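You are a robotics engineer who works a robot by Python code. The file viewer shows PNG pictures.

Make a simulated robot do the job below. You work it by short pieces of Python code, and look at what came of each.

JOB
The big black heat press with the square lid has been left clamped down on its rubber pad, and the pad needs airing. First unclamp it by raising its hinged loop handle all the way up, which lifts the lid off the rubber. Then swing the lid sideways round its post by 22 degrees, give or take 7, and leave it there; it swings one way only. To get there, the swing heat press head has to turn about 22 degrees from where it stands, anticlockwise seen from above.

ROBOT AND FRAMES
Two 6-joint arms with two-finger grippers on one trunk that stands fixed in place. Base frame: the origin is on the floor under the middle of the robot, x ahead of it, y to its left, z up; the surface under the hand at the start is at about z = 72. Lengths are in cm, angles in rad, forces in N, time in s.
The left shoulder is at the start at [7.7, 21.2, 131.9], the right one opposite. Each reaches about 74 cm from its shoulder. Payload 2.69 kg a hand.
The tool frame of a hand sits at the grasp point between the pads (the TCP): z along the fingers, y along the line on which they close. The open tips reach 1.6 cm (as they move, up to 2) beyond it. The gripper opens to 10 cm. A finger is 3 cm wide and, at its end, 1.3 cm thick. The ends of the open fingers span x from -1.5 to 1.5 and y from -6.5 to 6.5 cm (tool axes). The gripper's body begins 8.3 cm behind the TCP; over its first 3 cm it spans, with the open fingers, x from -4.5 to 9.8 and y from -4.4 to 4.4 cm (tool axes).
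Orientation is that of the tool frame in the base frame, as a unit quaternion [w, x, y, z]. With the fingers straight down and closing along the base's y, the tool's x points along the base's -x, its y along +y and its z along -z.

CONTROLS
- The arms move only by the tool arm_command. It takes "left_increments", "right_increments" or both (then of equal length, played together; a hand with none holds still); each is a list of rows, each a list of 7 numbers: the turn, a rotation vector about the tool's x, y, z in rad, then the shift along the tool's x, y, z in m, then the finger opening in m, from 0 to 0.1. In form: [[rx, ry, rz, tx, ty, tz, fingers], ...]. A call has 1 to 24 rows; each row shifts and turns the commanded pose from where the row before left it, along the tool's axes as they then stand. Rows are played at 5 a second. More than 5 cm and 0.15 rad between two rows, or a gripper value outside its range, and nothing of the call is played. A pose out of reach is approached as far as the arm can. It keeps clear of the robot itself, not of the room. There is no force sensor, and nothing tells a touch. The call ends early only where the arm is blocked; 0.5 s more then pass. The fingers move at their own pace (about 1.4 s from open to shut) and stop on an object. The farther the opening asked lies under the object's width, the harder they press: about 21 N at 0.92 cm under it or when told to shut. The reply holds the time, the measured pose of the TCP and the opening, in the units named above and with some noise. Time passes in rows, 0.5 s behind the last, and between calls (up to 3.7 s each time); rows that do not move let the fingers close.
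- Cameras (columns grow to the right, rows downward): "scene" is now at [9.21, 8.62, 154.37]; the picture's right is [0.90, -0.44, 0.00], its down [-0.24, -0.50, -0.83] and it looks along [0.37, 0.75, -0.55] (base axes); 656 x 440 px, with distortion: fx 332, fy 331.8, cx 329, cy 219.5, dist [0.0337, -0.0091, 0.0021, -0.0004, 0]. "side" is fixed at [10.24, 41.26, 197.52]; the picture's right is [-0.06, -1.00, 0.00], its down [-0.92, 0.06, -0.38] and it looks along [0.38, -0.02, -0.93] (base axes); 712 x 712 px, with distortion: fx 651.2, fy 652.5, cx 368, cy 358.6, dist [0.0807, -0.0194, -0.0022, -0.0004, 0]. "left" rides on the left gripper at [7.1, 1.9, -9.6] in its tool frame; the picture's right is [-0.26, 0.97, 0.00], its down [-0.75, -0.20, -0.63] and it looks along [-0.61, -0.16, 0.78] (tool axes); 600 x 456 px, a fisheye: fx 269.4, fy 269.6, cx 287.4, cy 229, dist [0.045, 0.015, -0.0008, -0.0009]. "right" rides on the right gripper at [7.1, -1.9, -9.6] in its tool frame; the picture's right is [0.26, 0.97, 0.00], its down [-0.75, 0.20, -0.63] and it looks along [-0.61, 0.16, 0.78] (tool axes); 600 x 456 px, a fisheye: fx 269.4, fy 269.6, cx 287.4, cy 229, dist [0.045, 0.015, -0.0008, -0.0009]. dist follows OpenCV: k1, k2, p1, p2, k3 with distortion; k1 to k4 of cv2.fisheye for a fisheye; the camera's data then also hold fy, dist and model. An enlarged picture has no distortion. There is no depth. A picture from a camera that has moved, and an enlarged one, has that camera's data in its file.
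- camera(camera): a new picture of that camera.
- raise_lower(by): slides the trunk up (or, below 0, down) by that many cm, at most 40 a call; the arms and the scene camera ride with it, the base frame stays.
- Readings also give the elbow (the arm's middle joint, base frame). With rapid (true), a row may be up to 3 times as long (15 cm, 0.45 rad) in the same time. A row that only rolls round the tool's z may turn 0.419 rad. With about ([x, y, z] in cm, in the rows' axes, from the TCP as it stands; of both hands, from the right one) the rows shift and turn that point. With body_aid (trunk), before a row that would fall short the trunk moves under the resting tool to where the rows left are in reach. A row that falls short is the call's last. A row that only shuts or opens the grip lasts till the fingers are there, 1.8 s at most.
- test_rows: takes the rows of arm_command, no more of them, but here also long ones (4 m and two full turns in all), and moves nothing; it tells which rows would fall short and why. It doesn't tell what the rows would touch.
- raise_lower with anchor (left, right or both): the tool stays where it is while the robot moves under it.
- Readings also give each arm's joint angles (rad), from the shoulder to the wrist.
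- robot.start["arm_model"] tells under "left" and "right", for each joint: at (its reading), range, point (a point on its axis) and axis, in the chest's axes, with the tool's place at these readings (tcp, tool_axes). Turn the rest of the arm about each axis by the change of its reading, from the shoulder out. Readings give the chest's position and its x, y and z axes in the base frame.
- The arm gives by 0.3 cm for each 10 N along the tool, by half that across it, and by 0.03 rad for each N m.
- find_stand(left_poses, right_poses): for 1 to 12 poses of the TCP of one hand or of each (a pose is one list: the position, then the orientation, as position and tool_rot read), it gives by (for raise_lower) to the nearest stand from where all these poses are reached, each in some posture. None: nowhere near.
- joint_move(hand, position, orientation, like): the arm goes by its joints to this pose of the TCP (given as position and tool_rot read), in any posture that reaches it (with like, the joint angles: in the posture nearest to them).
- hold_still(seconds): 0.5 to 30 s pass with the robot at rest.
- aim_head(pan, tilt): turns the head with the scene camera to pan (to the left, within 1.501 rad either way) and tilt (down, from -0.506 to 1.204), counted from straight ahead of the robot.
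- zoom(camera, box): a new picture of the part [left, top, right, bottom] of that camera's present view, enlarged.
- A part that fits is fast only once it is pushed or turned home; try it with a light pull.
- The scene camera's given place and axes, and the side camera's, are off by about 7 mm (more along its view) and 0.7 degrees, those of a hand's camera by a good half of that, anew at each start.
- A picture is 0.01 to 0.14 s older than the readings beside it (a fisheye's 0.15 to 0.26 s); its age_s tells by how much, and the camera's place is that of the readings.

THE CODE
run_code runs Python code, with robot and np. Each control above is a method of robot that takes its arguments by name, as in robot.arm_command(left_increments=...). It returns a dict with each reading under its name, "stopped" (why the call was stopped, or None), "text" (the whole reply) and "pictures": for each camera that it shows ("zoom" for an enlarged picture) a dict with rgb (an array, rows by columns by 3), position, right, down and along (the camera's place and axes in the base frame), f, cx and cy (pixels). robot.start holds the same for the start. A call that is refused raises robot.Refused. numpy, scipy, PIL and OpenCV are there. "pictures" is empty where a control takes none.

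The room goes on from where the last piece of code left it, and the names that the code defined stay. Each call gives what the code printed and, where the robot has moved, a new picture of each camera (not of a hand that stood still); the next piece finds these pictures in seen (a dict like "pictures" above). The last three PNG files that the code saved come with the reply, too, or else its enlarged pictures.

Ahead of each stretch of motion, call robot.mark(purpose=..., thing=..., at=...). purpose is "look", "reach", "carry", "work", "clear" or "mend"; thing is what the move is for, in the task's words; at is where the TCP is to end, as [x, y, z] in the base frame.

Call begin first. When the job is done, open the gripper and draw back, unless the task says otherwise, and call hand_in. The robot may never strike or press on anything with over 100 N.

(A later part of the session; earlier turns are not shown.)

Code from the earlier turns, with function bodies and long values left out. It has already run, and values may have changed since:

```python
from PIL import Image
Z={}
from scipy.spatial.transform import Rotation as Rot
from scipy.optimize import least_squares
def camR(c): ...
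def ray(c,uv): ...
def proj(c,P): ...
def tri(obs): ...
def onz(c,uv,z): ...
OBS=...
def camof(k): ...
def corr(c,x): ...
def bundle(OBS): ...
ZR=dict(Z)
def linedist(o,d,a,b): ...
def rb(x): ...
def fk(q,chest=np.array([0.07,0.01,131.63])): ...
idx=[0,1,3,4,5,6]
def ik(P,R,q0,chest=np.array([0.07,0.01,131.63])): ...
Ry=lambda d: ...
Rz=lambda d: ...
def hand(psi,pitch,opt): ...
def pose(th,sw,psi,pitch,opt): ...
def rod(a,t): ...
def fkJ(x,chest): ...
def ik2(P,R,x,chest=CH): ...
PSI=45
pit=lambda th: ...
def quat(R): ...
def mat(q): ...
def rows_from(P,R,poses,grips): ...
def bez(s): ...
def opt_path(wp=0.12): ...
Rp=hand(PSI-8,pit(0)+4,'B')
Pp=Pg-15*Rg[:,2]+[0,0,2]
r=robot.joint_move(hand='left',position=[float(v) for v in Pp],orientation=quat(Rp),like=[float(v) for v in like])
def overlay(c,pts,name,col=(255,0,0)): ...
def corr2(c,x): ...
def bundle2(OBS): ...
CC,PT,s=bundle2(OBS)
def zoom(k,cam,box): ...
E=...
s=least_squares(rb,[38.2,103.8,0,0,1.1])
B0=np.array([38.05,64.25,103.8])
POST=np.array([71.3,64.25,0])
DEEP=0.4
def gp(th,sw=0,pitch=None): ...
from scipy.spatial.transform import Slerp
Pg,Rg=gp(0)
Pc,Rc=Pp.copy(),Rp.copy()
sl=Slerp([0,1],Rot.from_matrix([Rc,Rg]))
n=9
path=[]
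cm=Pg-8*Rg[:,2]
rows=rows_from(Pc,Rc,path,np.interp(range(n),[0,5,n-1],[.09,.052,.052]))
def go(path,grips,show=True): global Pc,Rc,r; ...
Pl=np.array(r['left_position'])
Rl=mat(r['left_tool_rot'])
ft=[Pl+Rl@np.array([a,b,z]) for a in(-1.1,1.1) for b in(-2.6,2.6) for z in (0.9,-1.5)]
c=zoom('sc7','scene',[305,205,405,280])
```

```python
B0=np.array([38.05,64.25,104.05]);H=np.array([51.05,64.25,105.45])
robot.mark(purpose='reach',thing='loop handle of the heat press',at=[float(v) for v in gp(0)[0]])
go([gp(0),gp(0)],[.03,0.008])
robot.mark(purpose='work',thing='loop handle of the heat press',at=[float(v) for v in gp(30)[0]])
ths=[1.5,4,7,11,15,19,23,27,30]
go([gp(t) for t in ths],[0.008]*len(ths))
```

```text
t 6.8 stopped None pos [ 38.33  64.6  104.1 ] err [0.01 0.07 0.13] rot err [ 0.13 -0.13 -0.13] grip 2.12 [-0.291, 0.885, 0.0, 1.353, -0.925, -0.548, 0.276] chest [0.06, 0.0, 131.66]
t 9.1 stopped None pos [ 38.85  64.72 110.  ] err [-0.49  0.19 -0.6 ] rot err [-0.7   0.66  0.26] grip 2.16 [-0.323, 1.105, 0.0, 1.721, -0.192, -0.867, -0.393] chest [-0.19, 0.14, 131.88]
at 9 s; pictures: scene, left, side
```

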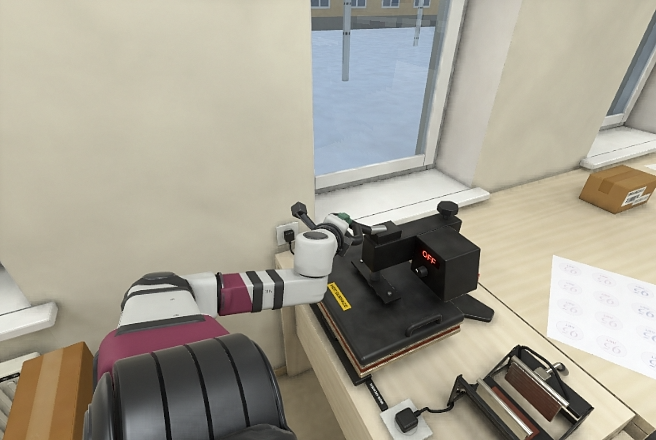

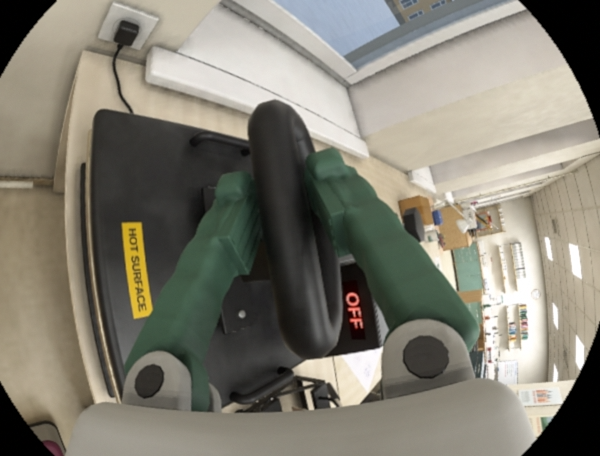

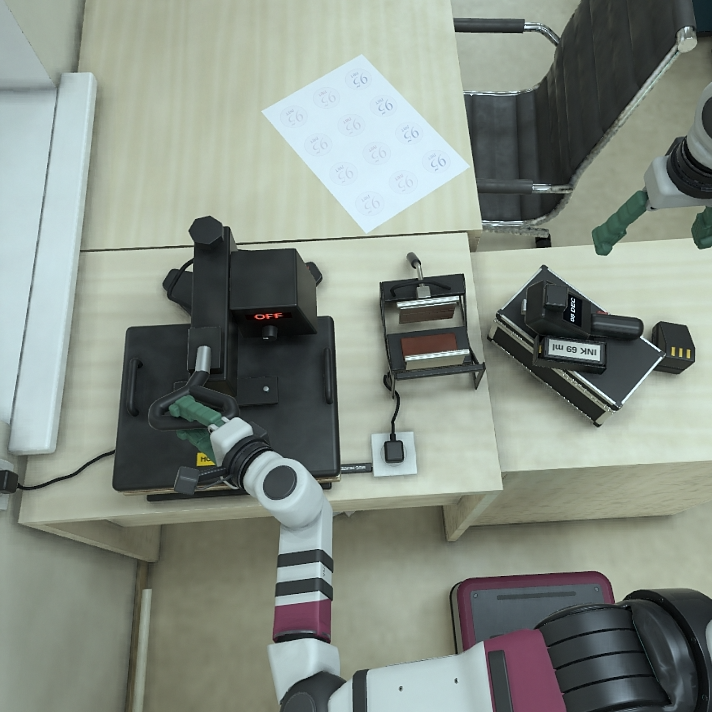

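```python
def hmodel(th,sw=0,Hh=None):
    Hh=H if Hh is None else Hh
    pts=np.array([B0+[0,y,0] for y in (-5,-2.5,0,2.5,5)]+[[43.1,65.0,105.0],[47.3,64.2,105.1],[51.05,64.2,105.5]])
    return (((pts-Hh)@Ry(th).T+Hh)-POST)@Rz(sw).T+POST
c=zoom('s6','side',[135,315,265,445]);overlay(c,hmodel(27),'o1.png')
c=zoom('sc8','scene',[320,190,420,265]);overlay(c,hmodel(27),'o2.png')
c=zoom('r4','right',[500,140,600,260]);overlay(c,hmodel(27),'o3.png')
print(robot.camera(camera='left')['text'])
```

```text
taken
at 9 s; pictures: o1.png, o2.png, o3.png
```

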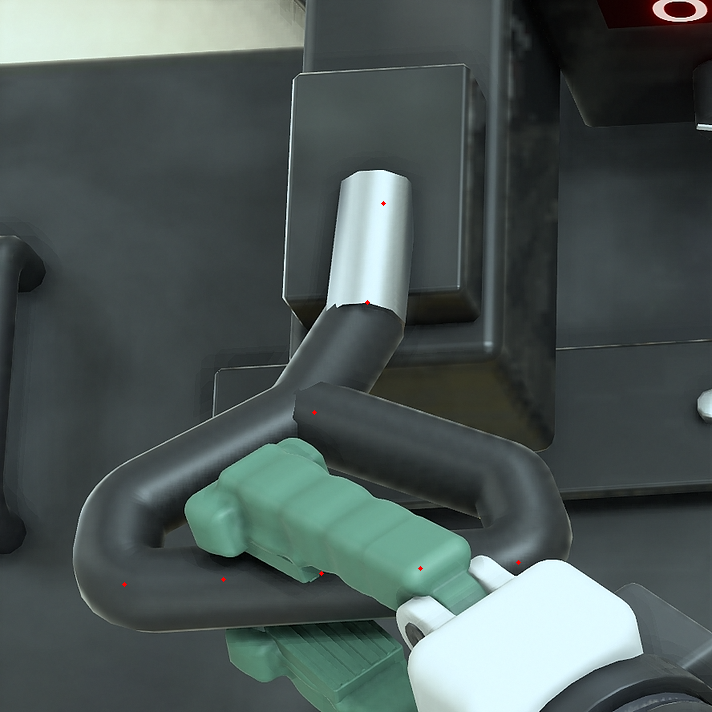

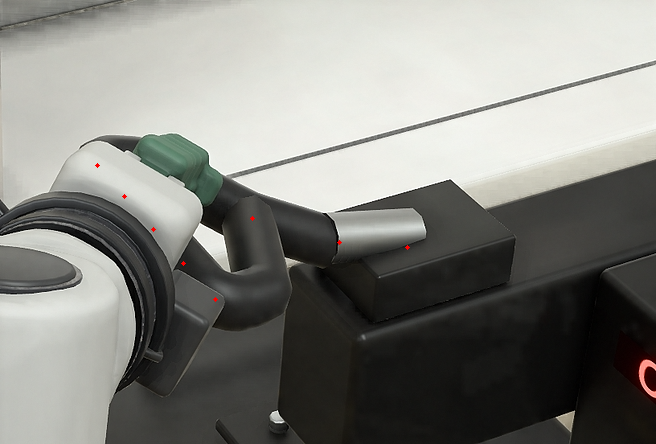

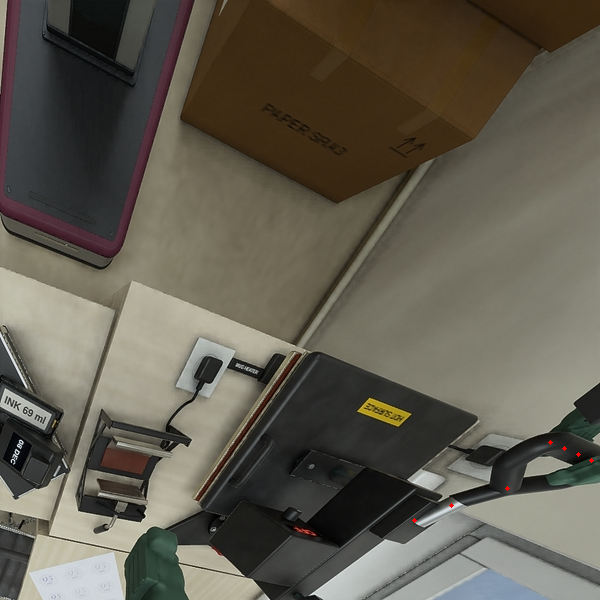

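```python
def ony(c,uv,y):
    o,d=ray(c,uv);return o+d*(y-o[1])/d[1]
a0=tri(dict(s2=(323,209),sc6=(449,146)));a1=tri(dict(s6=(377,171),sc8=(421,221)))
j0=tri(dict(s2=(300,447),sc6=(268,200)));j1=tri(dict(s6=(318,383),sc8=(254,197)))
print(a0,a1,j0,j1,sep='\n')
print(tri(dict(s6=(466,66),sc8=(515,237))),PT['blkBR'])
# bar now: side-camera edges + hand-camera edges
c=zoom('l8','left',[170,80,450,360])
Pm=np.array(r['left_position']);Rm=mat(r['left_tool_rot']);Bm=Pm-DEEP*Rm[:,2]
print('bar by hand',Bm,'radius',np.linalg.norm((Bm-H)[[0,2]]),np.linalg.norm((B0-H)[[0,2]]))
overlay(c,[Bm+[0,y,0] for y in range(-5,6)],'o1.png')
for k,uv in [('s6',(190,547)),('s6',(190,630)),('s6',(330,622)),('s2',(190,617)),('s2',(175,693))]:
    print(k,linedist(*ray(Z[k],uv),Bm if k=='s6' else B0,np.array([0,1.,0])))
```

```text
(array([ 50.78,  64.14, 106.6 ]), array([0.04, 0.04]))
(array([ 51.49,  64.06, 106.81]), array([0.03, 0.03]))
(array([ 43.28,  64.73, 106.03]), array([0.19, 0.19]))
(array([ 43.85,  64.66, 109.95]), array([0.23, 0.23]))
(array([ 54.7 ,  61.77, 106.48]), array([0.01, 0.01])) [ 54.76  61.83 106.45]
bar by hand [ 38.61  64.44 110.15] radius 13.299227064903103 13.075167302944923
s6 1.0509744078412557
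s6 1.0485701306243502
s6 1.0481506241606924
s2 1.0295679859582512
s2 1.1339473458546772
at 9 s; pictures: o1.png
```

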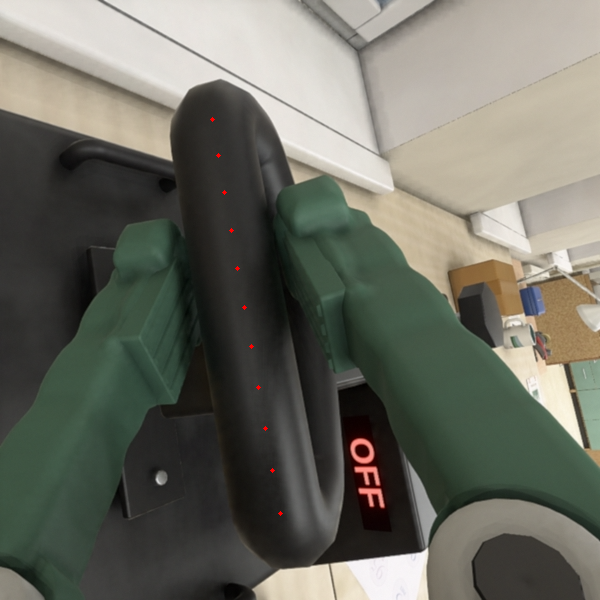

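```python
H=np.array([51.4,64.25,105.6])
def state():
    Pm=np.array(r['left_position']);Rm=mat(r['left_tool_rot']);Bm=Pm-DEEP*Rm[:,2];v=Bm-H;v0=B0-H
    th=np.degrees(np.arctan2(v[2],-v[0])-np.arctan2(v0[2],-v0[0]));u=np.array([v[0],0,v[2]]);u/=np.linalg.norm(u);tn=np.array([u[2],0,-u[0]])
    e=Pm-Pc
    print('  th %.1f radius %.2f  err tang %.2f rad %.2f y %.2f grip %.2f'%(th,np.hypot(v[0],v[2]),e@tn,e@u,e[1],r['left_grip_width']))
    return th,e@tn
robot.mark(purpose='work',thing='loop handle of the heat press',at=[float(v) for v in gp(50)[0]])
ths=[32,35.5,39.5,43.5,47,50]
go([gp(t) for t in ths],[0.008]*len(ths));state()
```

```text
t 10.8 stopped None pos [ 41.38  64.72 114.1 ] err [-0.47  0.19 -0.55] rot err [-0.7   0.5   0.38] grip 2.06 [-0.19, 1.237, 0.0, 1.791, 0.129, -1.082, -0.67] chest [-0.17, 0.14, 131.7]
  th 46.9 radius 13.42  err tang -0.72 rad 0.00 y 0.19 grip 2.06
at 11 s; pictures: scene, left, side
```

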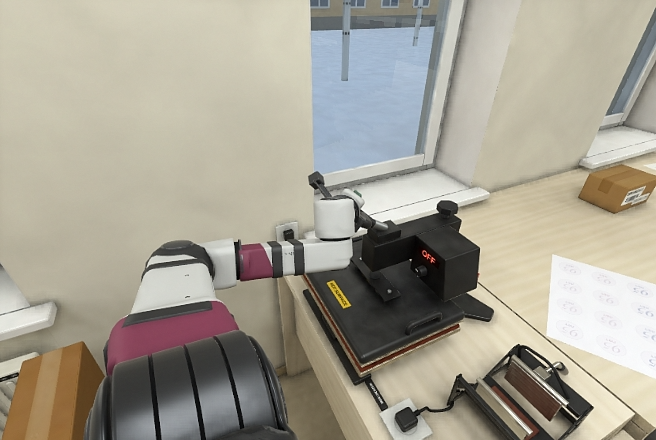

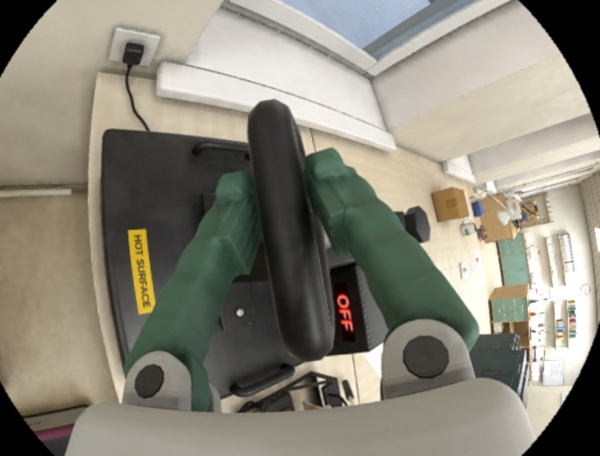

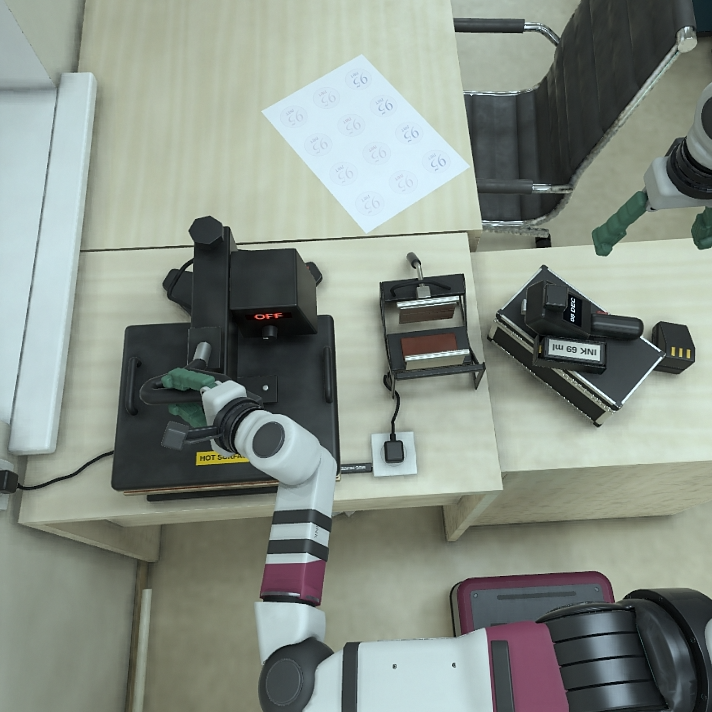

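```python
c=zoom('sc9','scene',[315,265,475,385])
overlay(c,[PT[k]+[0,0,dz] for k in('stFL','stBR','boltR') for dz in (0,1,2,3)],'o1.png')
```

```text
at 11 s; pictures: o1.png
```

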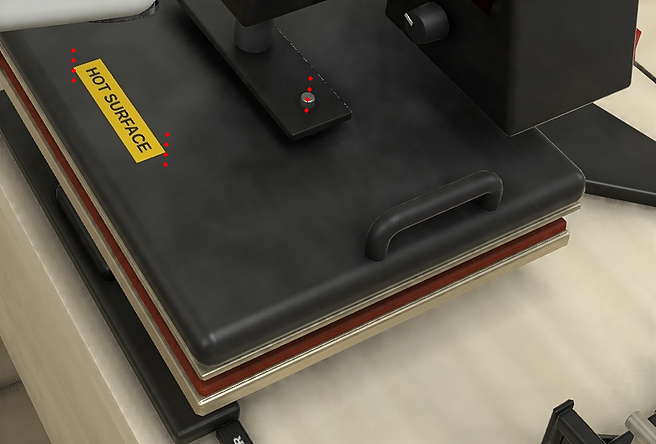

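```python
robot.mark(purpose='work',thing='loop handle of the heat press',at=[float(v) for v in gp(92)[0]])
thc=50;LOG=[];prev=46.9
while thc<92:
    go([gp(thc+4.5)],[0.008],show=False);thc+=4.5
    print(thc,r['t'],r['stopped'],end='');th,et=state();LOG.append((thc,th,et))
    if r['stopped'] or th-prev<3.0 or et<-1.1: break
    prev=th
print(r['text'])
```

```text
54.5 11.6 None  th 52.3 radius 13.35  err tang -0.51 rad -0.09 y 0.18 grip 2.06
59.0 12.1 None  th 56.4 radius 13.42  err tang -0.61 rad -0.01 y 0.14 grip 2.05
63.5 12.8 None  th 60.9 radius 13.41  err tang -0.60 rad -0.01 y 0.13 grip 1.99
68.0 13.6 None  th 66.4 radius 13.44  err tang -0.37 rad -0.00 y 0.07 grip 1.96
72.5 14.2 None  th 72.2 radius 13.42  err tang -0.06 rad -0.02 y 0.24 grip 1.92
77.0 15.1 None  th 77.5 radius 13.28  err tang 0.11 rad -0.16 y 0.20 grip 1.83
81.5 15.9 None  th 78.2 radius 13.22  err tang -0.77 rad -0.20 y 0.01 grip 1.72
t: 15.9
left_position: [47.39, 64.54, 117.91]
left_tool_rot: [-0.059, 0.535, 0.711, 0.453]
left_grip_width: 1.72
left_joint angles: [0.368, 1.04, 0.0, 1.524, 0.215, -1.428, -1.307]
left_elbow: [17.77, 45.39, 119.49]
right_position: [52.34, 4.36, 129.74]
right_tool_rot: [0.002, 0.0, 1.0, -0.001]
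right_grip_width: 9.98
right_joint angles: [1.915, 0.031, 0.0, 0.175, -2.73, 1.965, -2.7]
right_elbow: [33.98, -9.69, 143.23]
left joints allow a turn about the tool's z of: [1.571, -4.189]
trunk travel left (down, up): [-87.5, 6.5]
chest position: [-0.31, 0.21, 131.7]
chest axes: [[1.0, 0.0024, 0.0023], [-0.0024, 1.0, -0.0011], [-0.0023, 0.0011, 1.0]]
head pan, tilt: [1.117, 0.585]
at 16 s; pictures: scene, left, side
```

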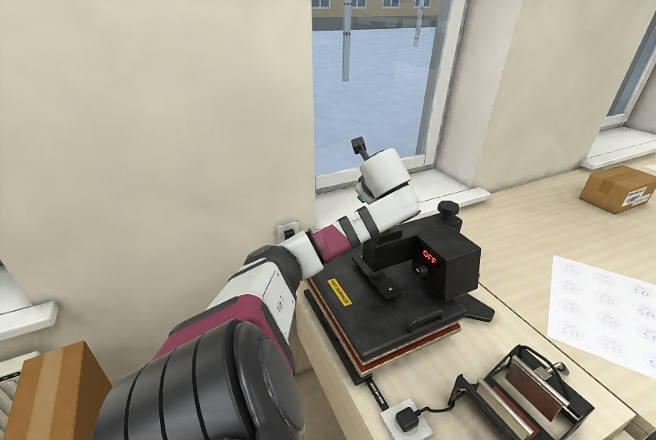

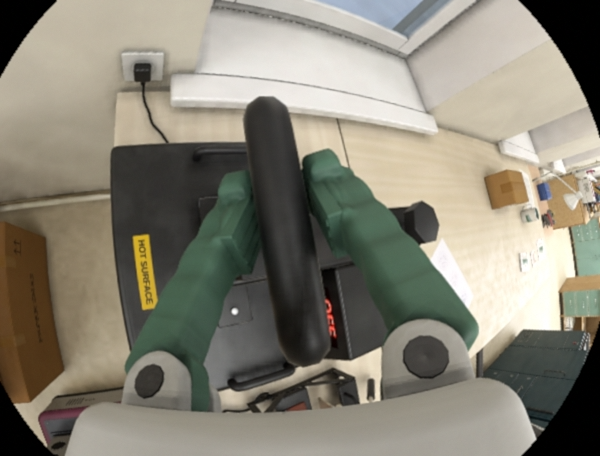

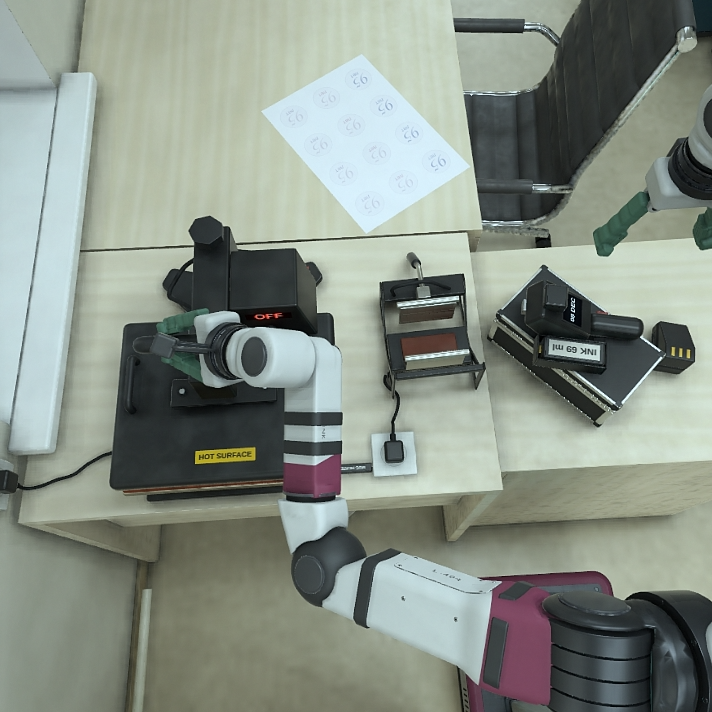

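```python
c=zoom('sc10','scene',[320,265,600,440])
def lidc(sw,z): return (np.array([[34.7,45.2,z],[64.8,45.2,z],[64.8,83.2,z],[34.7,83.2,z]])-POST)@Rz(sw).T+POST
def outline(sw,z):
    L=lidc(sw,z);return np.vstack([np.linspace(L[i],L[(i+1)%4],20) for i in range(4)])
overlay(c,list(outline(22,87))+[PT[k]+[0,0,dz] for k in('stFL','stBR','boltR') for dz in (0,1,2,3)],'o1.png')
c=zoom('s7','side',[100,200,500,520]);overlay(c,outline(22,87),'o2.png')
c=zoom('l9','left',[100,80,460,420])
print(lidc(22,87))
print('mug press corner',tri(dict(sc0=(459,375),s0=(389,378),l0=(337,183))),tri(dict(sc0=(515,346),s0=(380,283))))
```

```text
[[44.5  32.88 87.  ]
 [72.41 44.15 87.  ]
 [58.17 79.39 87.  ]
 [30.27 68.11 87.  ]]
mug press corner (array([53.14, 34.74, 84.83]), array([0.59, 0.63, 0.75])) (array([74.21, 35.78, 81.91]), array([0.35, 0.35]))
at 16 s; pictures: o1.png, o2.png
```

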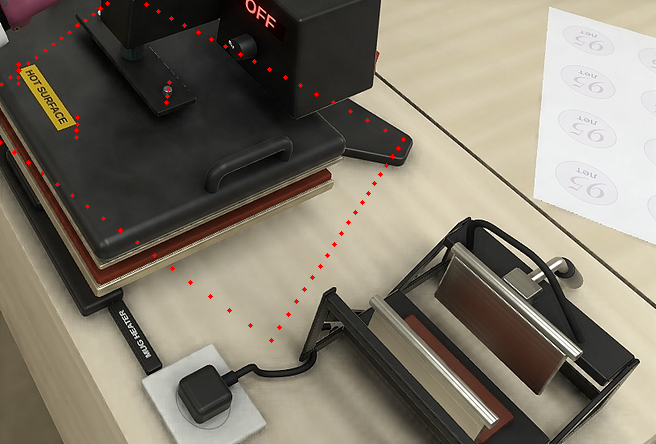

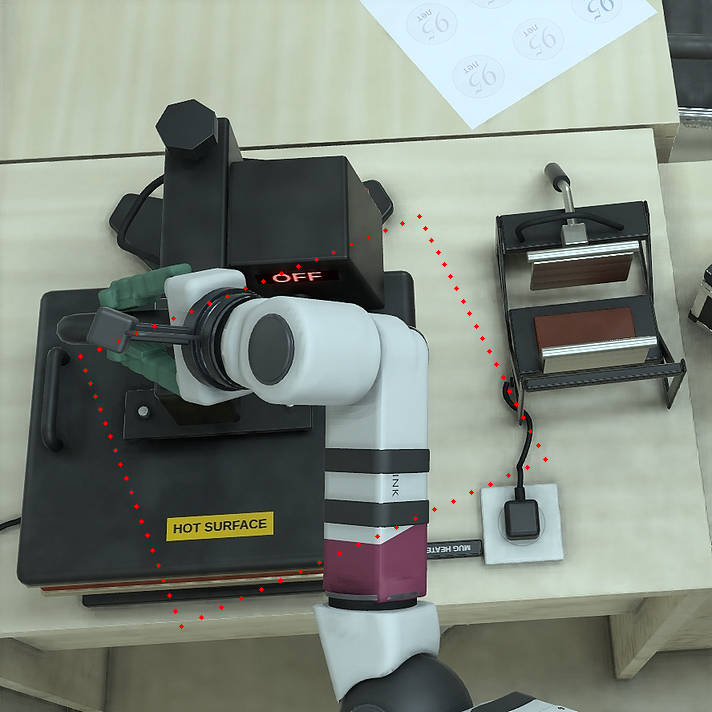

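```python
zoom('s8','side',[365,260,455,410]);zoom('sc11','scene',[435,335,535,415])
for n,o in dict(peak=dict(sc10=(331,289),s7=(519,378)),back=dict(sc10=(468,218),s7=(499,216)),foot=dict(sc10=(302,358),s7=(519,422))).items():
    P,e=tri(o);v=(P-POST)[:2]
    # swing angle at which the lid's right edge would pass over this point
    sw=[a for a in np.arange(0,60,.5) if (Rz(-a)@(P-POST)+POST)[1]>45.2]
    print(n,P,e,'edge over it at',sw[:1])
print('lid underside FR (start)',tri(dict(sc4=(134,334),s1=(591,624))))
```

```text
peak [53.63 34.75 85.54] [0.09 0.09] edge over it at [np.float64(25.5)]
back [73.86 35.47 83.22] [0.15 0.15] edge over it at [np.float64(54.0)]
foot [52.61 34.46 74.82] [0.03 0.03] edge over it at [np.float64(25.5)]
lid underside FR (start) (array([34.92, 45.2 , 83.51]), array([0.11, 0.11]))
at 16 s; pictures: 052_zoom.png, 053_zoom.png
```

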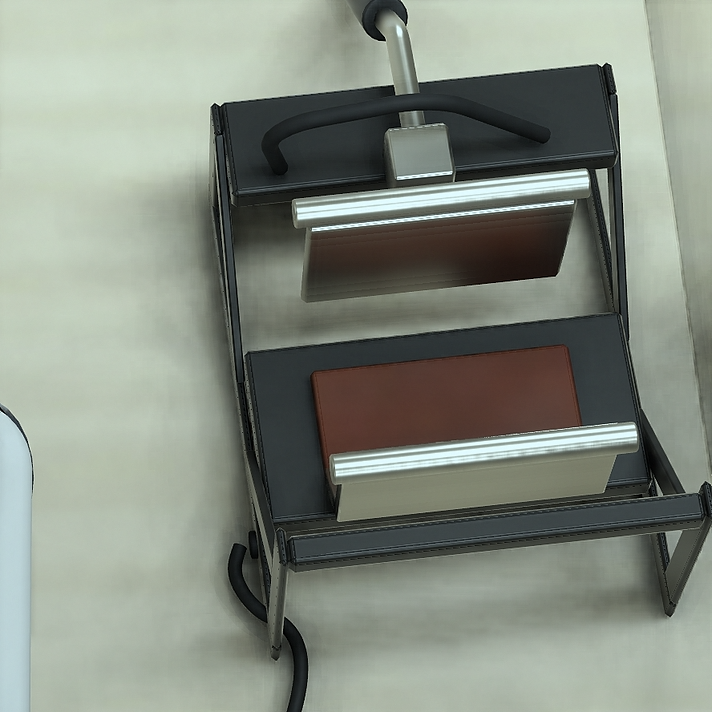

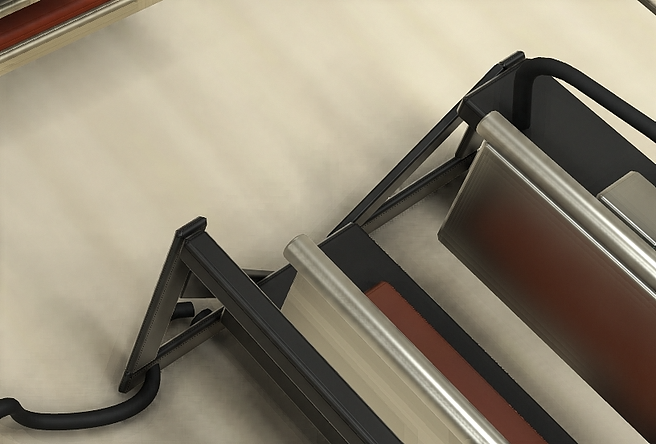

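```python
def gs(sw,th=78.6,dr=-0.12):
    P,R=gp(th,0,pit(81.5));u=P-DEEP*R[:,2]-H;u/=np.linalg.norm(u);P=P+dr*u
    return POST+Rz(sw)@(P-POST),Rz(sw)@R
full=[gs(a) for a in (0,1,3,5,8,11,14,17,20,22,23)]
print(robot.test_rows(left_increments=rows_from(Pc,Rc,full,[.008]*len(full)))['text'])
robot.mark(purpose='work',thing='lid of the heat press (swing round its post)',at=[float(v) for v in gs(22)[0]])
go([gs(a) for a in (0,1.2,3.2,5)],[.008]*4)
def lidov(k,sws,name):
    c=zoom(k,'side',[90,280,400,560]);pts=[]
    for sw in sws: pts+=[Rz(sw)@(PT[n]+[0,0,2.2]-POST)+POST for n in('stFL','stBL','stFR','stBR')]
    overlay(c,pts,name)
lidov('s9',[0,5],'o1.png')
```

```text
every row is in reach
t 17.3 stopped None pos [ 47.55  62.94 117.66] err [ 0.04  0.49 -0.38] rot err [-0.55  0.26  0.14] grip 1.48 [0.396, 0.976, 0.0, 1.571, 0.115, -1.55, -1.265] chest [0.13, 0.39, 131.77]
at 17 s; pictures: scene, right, left, side, o1.png
```

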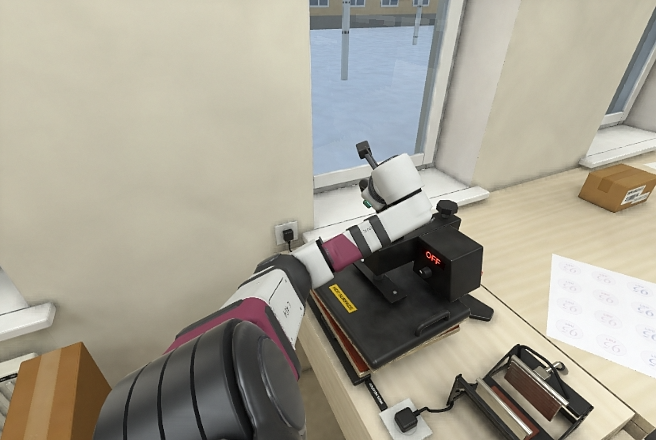

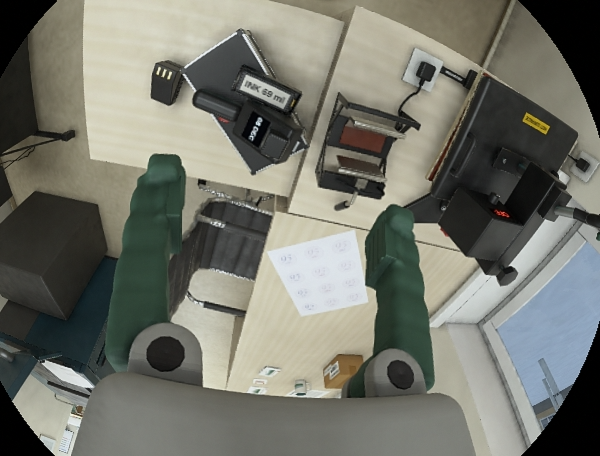

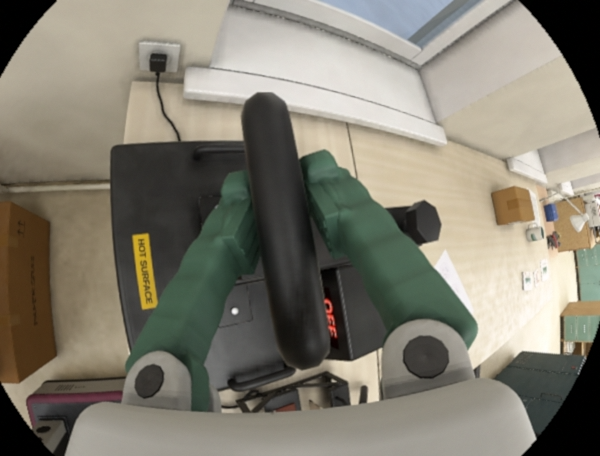

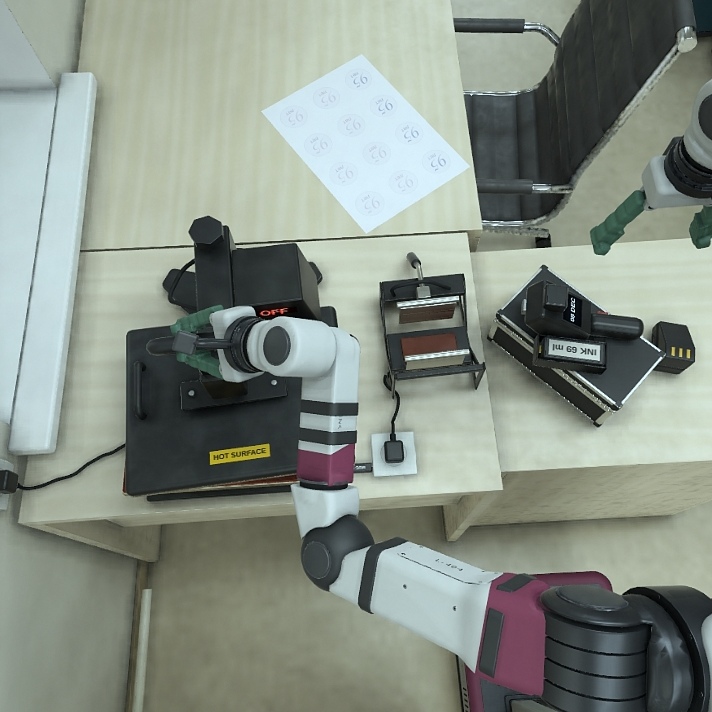

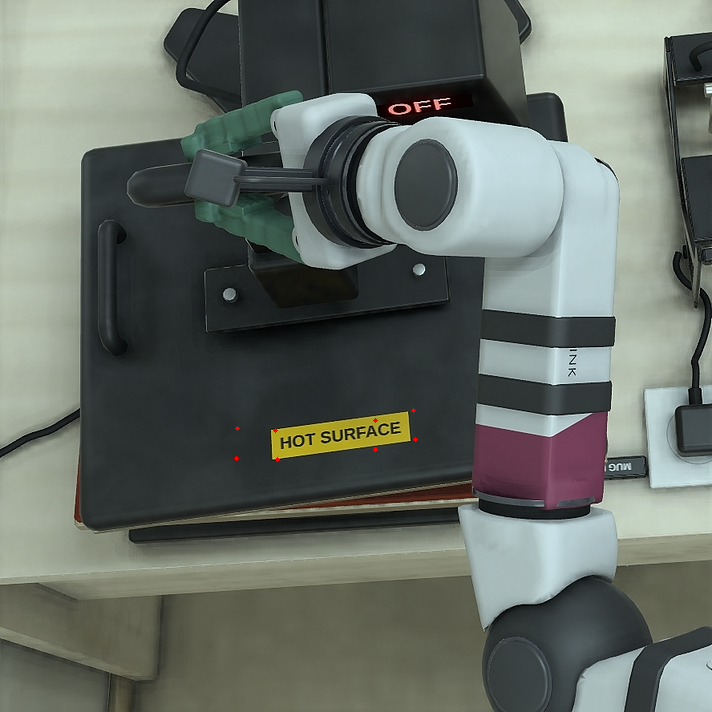

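```python
c=zoom('l10','left',[170,80,450,380])
Pm=np.array(r['left_position']);Rm=mat(r['left_tool_rot']);Bm=Pm-DEEP*Rm[:,2];d=Rz(4.4)@[0,1,0]
overlay(c,[Bm+d*y for y in range(-5,6)],'o1.png')
zoom('r5','right',[520,170,600,260]);Image.fromarray(Z['r5']['rgb']).save('o2.png')
zoom('s10','side',[135,295,245,385]);Image.fromarray(Z['s10']['rgb']).save('o3.png')
```

```text
at 17 s; pictures: o1.png, o2.png, o3.png
```

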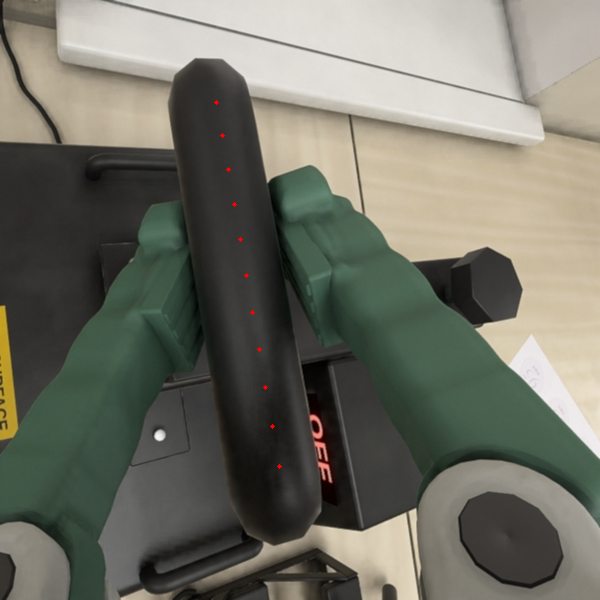

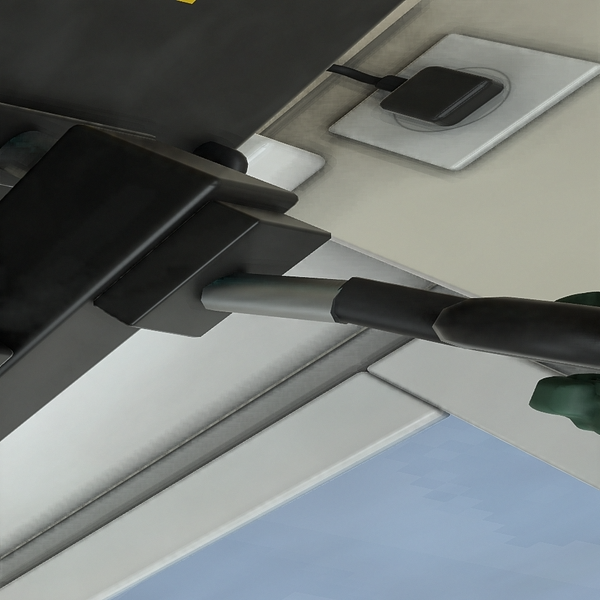

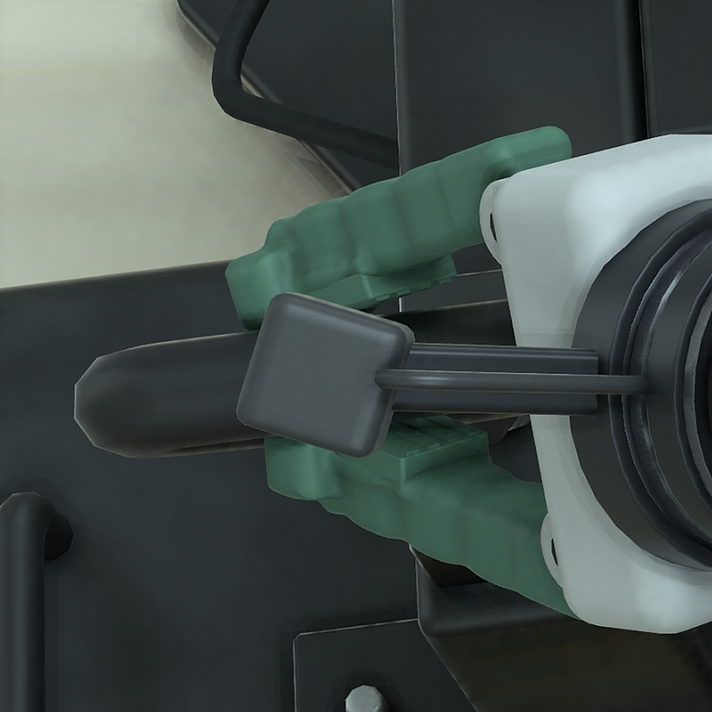

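```python
robot.mark(purpose='work',thing='lid of the heat press (swing round its post)',at=[float(v) for v in gs(22)[0]])
sws=[6.2,8.4,11,13.6,16.2,18.6,20.6,22]
go([gs(a,dr=-0.25) for a in sws],[.008]*len(sws))
lidov('s11',[20,22,24],'o1.png')
```

```text
t 19.7 stopped None pos [ 48.89  55.91 117.61] err [-0.22  0.32 -0.3 ] rot err [-0.36  0.21  0.28] grip 1.42 [0.653, 0.649, 0.0, 1.41, -0.346, -1.82, -1.215] chest [0.01, 0.25, 131.64]
at 20 s; pictures: scene, left, side, o1.png
```

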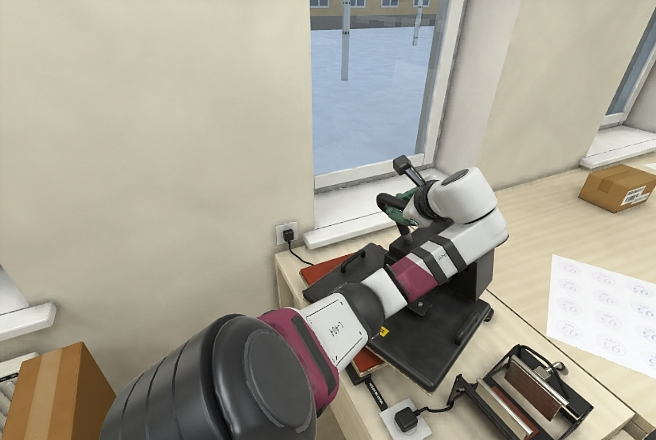

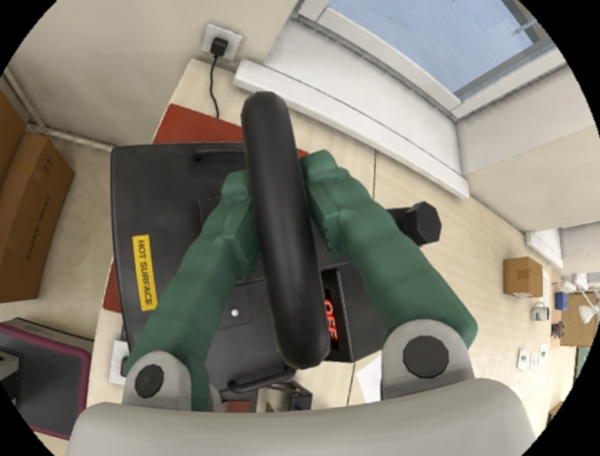

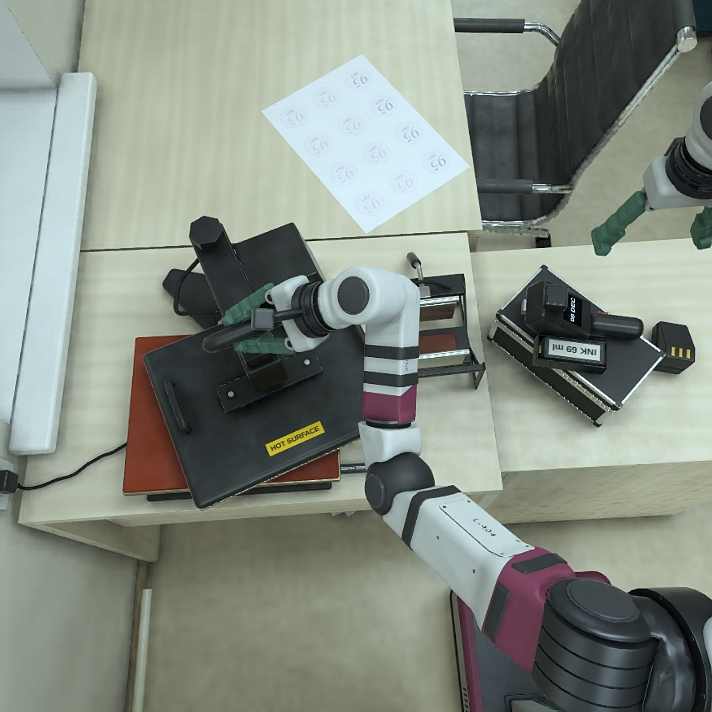

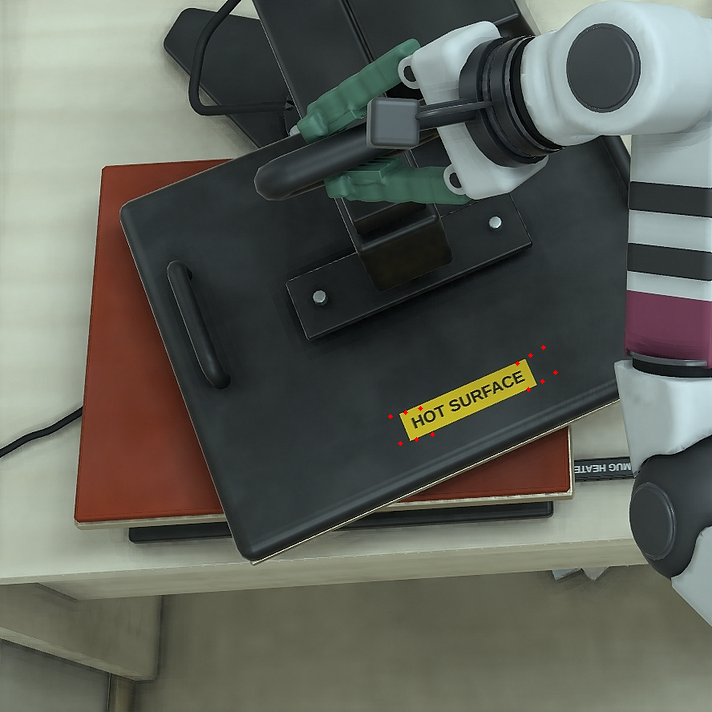

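```python
P1,R1=Pc.copy(),Rc.copy()
u=Rz(22)@np.array([-0.31,0,0.95])
cm=P1+4*u-3*R1[:,2];P2=P1+np.array([-9,-7,11]);R2=Rz(-20)@R1
sl=Slerp([0,1],Rot.from_matrix([R1,R2]));n=7;path=[]
xx=np.array(r['left_joint angles'])[idx]
for i in range(1,n+1):
    a=i/n;s_=a*a*(3-2*a)*.6+.4*a
    p=(1-s_)**2*P1+2*s_*(1-s_)*cm+s_**2*P2;R=sl(max(0,(s_-.3)/.7)).as_matrix();path.append((p,R))
    xx,e=ik2(p,R,xx);print(p,xx,round(e,2),'above bar',((p-P1)@u).round(1))
path=[(P1,R1)]+path;g=[.055]*len(path)
t=robot.test_rows(left_increments=rows_from(Pc,Rc,path,g))['text'];print(t)
if t.startswith('every'):
    robot.mark(purpose='clear',thing='loop handle of the heat press',at=[float(v) for v in P2])
    go(path,[.055]*3+[.065,.08,.09,.1,.1])
```

```text
[ 48.79  55.06 118.91] [ 0.67  0.65  1.45 -0.35 -1.86 -1.24] 0.0 above bar 1.1
[ 48.09  54.17 120.49] [ 0.68  0.66  1.51 -0.36 -1.93 -1.27] 0.0 above bar 2.9
[ 46.89  53.03 122.41] [ 0.66  0.68  1.65 -0.32 -1.96 -1.33] 1.62 above bar 5.2
[ 45.23  51.74 124.44] [ 0.64  0.73  1.84 -0.24 -1.96 -1.39] 4.6 above bar 7.8
[ 43.28  50.44 126.36] [ 0.62  0.8   2.04 -0.13 -1.96 -1.42] 8.32 above bar 10.3
[ 41.42  49.32 127.92] [ 0.62  0.88  2.24  0.01 -1.96 -1.38] 12.52 above bar 12.4
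[ 40.11  48.59 128.91] [ 0.6   1.01  2.4   0.27 -1.96 -1.2 ] 15.41 above bar 13.8
left hand would fall short: row 5, 6, 7, 8 (row 5: joint 5 at its end (1 is at the shoulder); short by 2.9 cm and 0.087 rad; another posture of the arm reaches the last pose; with body_aid the robot looks for a place from which the rows are in reach)
at 20 s; pictures: scene, side
```

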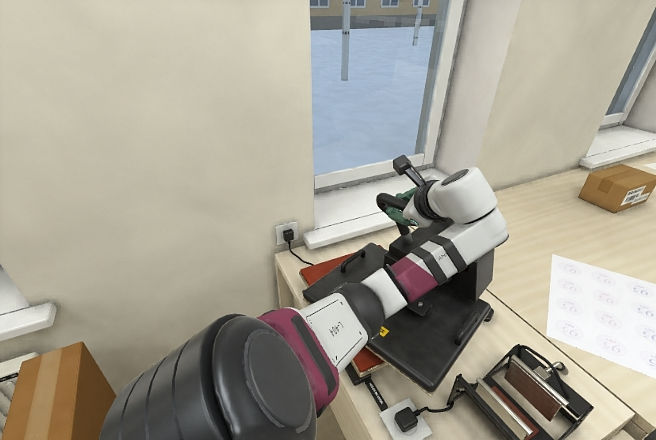

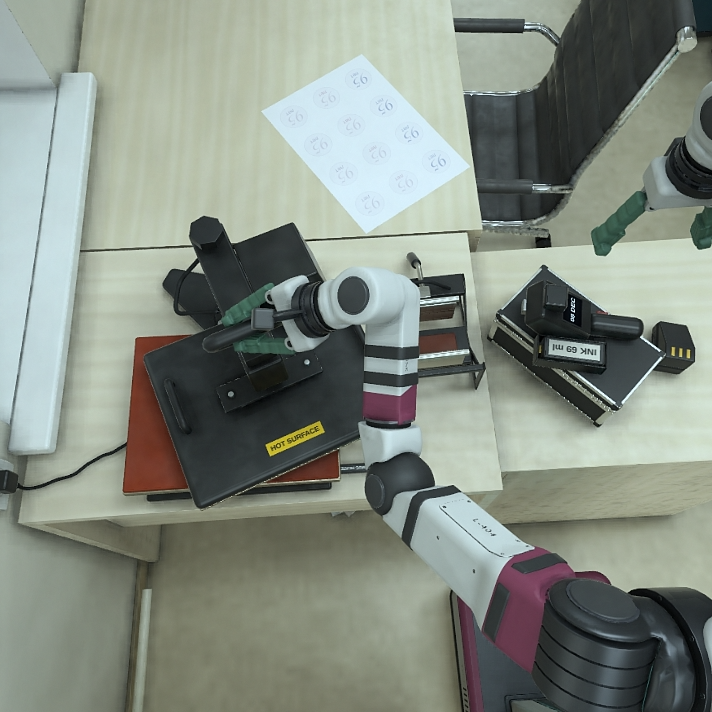

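```python
loop0=np.vstack([np.linspace(a,b,12) for a,b in [([37.7,59.2,104],[37.7,69.3,104]),([37.7,69.3,104],[39.8,69.7,104.3]),([39.8,69.7,104.3],[43.1,65,104.9]),([43.1,65,104.9],[39.8,58.9,104.3]),([39.8,58.9,104.3],[37.7,59.2,104]),([43.1,65,104.9],[51.4,64.2,105.5])]])
loop=(((loop0-H)@Ry(78).T+H)-POST)@Rz(21.3).T+POST
def clear(p,R,w):
    L=(loop-p)@R;d=[]
    for lo,hi in [([-1.5,w/2,-8],[1.5,w/2+1.6,2]),([-1.5,-w/2-1.6,-8],[1.5,-w/2,2]),([-4.5,-4.4,-14],[9.8,4.4,-8.3])]:
        d.append(np.linalg.norm(np.maximum(0,np.maximum(np.array(lo)-L,L-np.array(hi))),axis=1).min()-1.08)
    return min(d)
def retreat(P2,R2,cm,lag,n=9):
    sl=Slerp([0,1],Rot.from_matrix([R1,R2]));path=[]
    for i in range(1,n+1):
        a=i/n;s_=a*a*(3-2*a)*.6+.4*a
        path.append(((1-s_)**2*P1+2*s_*(1-s_)*cm+s_**2*P2,sl(max(0,(s_-lag)/(1-lag))).as_matrix()))
    return path
for dP,psi,pt,up in [((-8,-1,11),45,25,7),((-9,-2,10),40,25,7),((-7,0,12),45,30,7),((-10,-3,10),35,20,8)]:
    path=retreat(P1+dP,hand(psi,pt,'B'),P1+up*u,0.05);xx=np.array(r['left_joint angles'])[idx];o=[]
    for p,R in path:
        xx,e=ik2(p,R,xx);o.append([xx[4],e,clear(p,R,5.5)])
    rows=np.array(rows_from(P1,R1,path,[.05]*9))
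    print(dP,psi,pt,'\n',np.array(o).T,xx,np.linalg.norm(rows[:,:3],axis=1).max().round(3))
```

```text
(-8, -1, 11) 45 25 
 [[-1.84 -1.85 -1.86 -1.86 -1.84 -1.78 -1.64 -1.67 -1.66]
 [ 0.02  0.    0.    0.    0.    0.    0.01  2.63  6.22]
 [ 1.44  1.02  0.48  1.09  2.65  4.2   5.58  6.75  7.53]] [ 0.05  1.3   2.34  0.27 -1.66 -0.54] 0.097
(-9, -2, 10) 40 25 
 [[-1.84 -1.86 -1.87 -1.87 -1.83 -1.72 -1.35 -1.3  -1.26]
 [ 0.02  0.    0.    0.    0.01  0.    1.64  8.12 12.1 ]
 [ 1.45  1.06  0.63  1.26  2.79  4.5   6.04  7.29  8.13]] [-0.32  1.8   2.45  0.42 -1.26 -0.08] 0.103
(-7, 0, 12) 45 30 
 [[-1.84 -1.86 -1.87 -1.88 -1.87 -1.82 -1.68 -1.44 -1.45]
 [ 0.02  0.    0.    0.    0.    0.02  0.    2.05  6.97]
 [ 1.43  0.99  0.41  1.08  2.66  4.2   5.58  6.75  7.53]] [-0.08  1.72  2.29  0.53 -1.45 -0.31] 0.086
(-10, -3, 10) 35 20 
 [[-1.85 -1.86 -1.87 -1.86 -1.78 -1.43 -1.36 -1.3  -1.21]
 [ 0.    0.    0.    0.01  0.    0.04  5.15  9.96 13.26]
 [ 1.42  0.97  0.63  1.68  3.42  5.2   6.8   8.12  9.02]] [-0.33  1.47  2.46  0.13 -1.21 -0.22] 0.121
at 20 s; pictures: none, as the robot has not moved
```

```python
for dP,psi,pt,up,lag in [((-4,0,12),45,45,7,.1),((-5,1,11),45,45,7,.1),((-4,-1,12),40,50,7,.1),((-5,-1,11),38,50,7,.15)]:
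    path=retreat(P1+dP,hand(psi,pt,'B'),P1+up*u,lag,7);xx=np.array(r['left_joint angles'])[idx];o=[]
    for p,R in path:
        xx,e=ik2(p,R,xx);o.append([xx[4],e,clear(p,R,5.5)])
    rows=rows_from(P1,R1,path,[.05]*7)
    print(dP,psi,pt,'\n',np.array(o).T,xx,np.linalg.norm(np.array(rows)[:,:3],axis=1).max().round(3),robot.test_rows(left_increments=rows)['text'])
```

```text
(-4, 0, 12) 45 45 
 [[-1.86 -1.89 -1.92 -1.94 -1.93 -1.87 -1.8 ]
 [ 0.    0.    0.    0.    0.01  0.01  0.01]
 [ 1.31  0.67  0.82  2.68  4.41  5.79  6.67]] [ 0.38  1.28  2.05  0.41 -1.8  -1.  ] 0.086 every row is in reach
(-5, 1, 11) 45 45 
 [[-1.86 -1.89 -1.92 -1.93 -1.9  -1.81 -1.67]
 [ 0.    0.    0.    0.    0.01  0.    0.  ]
 [ 1.32  0.73  0.87  2.53  4.22  5.47  6.24]] [ 0.22  1.44  2.08  0.51 -1.67 -0.84] 0.086 every row is in reach
(-4, -1, 12) 40 50 
 [[-1.86 -1.9  -1.95 -1.96 -1.96 -1.92 -1.83]
 [ 0.    0.    0.    0.65  0.51  0.01  0.01]
 [ 1.32  0.71  0.98  2.88  4.83  6.32  7.24]] [ 0.42  1.34  2.05  0.59 -1.83 -1.02] 0.092 every row is in reach
(-5, -1, 11) 38 50 
 [[-1.86 -1.91 -1.96 -1.96 -1.96 -1.83 -1.6 ]
 [ 0.    0.    0.    0.87  0.1   0.    0.02]
 [ 1.33  0.8   1.09  2.88  4.74  6.23  7.13]] [ 0.2   1.59  2.11  0.77 -1.6  -0.8 ] 0.103 every row is in reach
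at 20 s; pictures: scene, side
```

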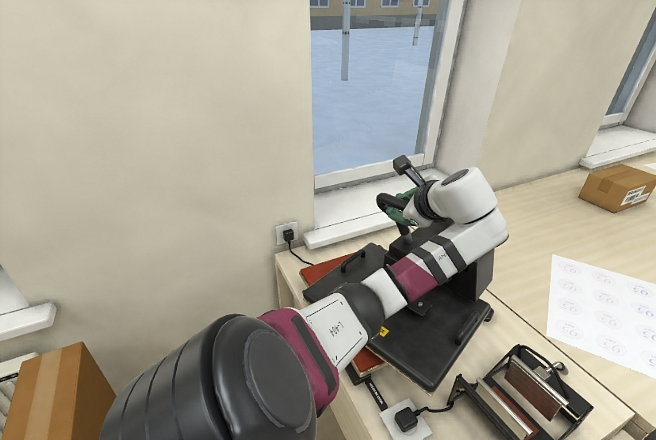

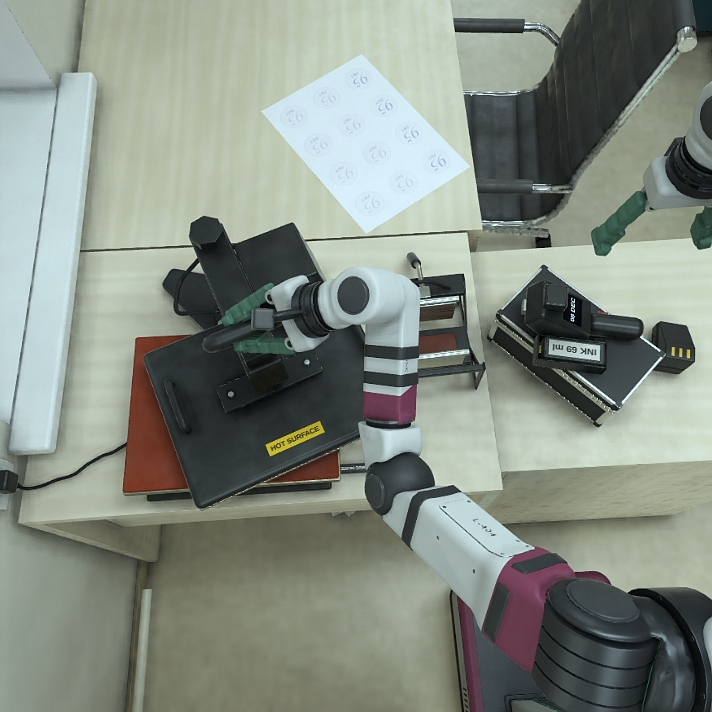

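```python
P2=P1+np.array([-4.5,0.5,13])
path=[(P1,R1)]+retreat(P2,hand(45,44,'B'),P1+7*u,.1,7);g=[.07]+[.08,.09]+[.1]*5
print([round(clear(p,R,7),1) for p,R in path])
t=robot.test_rows(left_increments=rows_from(Pc,Rc,path,g))['text'];print(t)
if t.startswith('every'):
    robot.mark(purpose='clear',thing='loop handle of the heat press',at=[float(v) for v in P2])
    go(path,g)
```

```text
[np.float64(1.7), np.float64(2.1), np.float64(1.4), np.float64(1.3), np.float64(3.0), np.float64(4.9), np.float64(6.4), np.float64(7.4)]
every row is in reach
t 23.4 stopped None pos [ 44.35  56.2  130.96] err [-0.26  0.11  0.05] rot err [-0.04  0.25 -0.05] grip 9.98 [0.309, 1.414, 0.0, 2.073, 0.515, -1.73, -0.89] chest [-0.02, -0.09, 131.82]
at 23 s; pictures: scene, left, side
```

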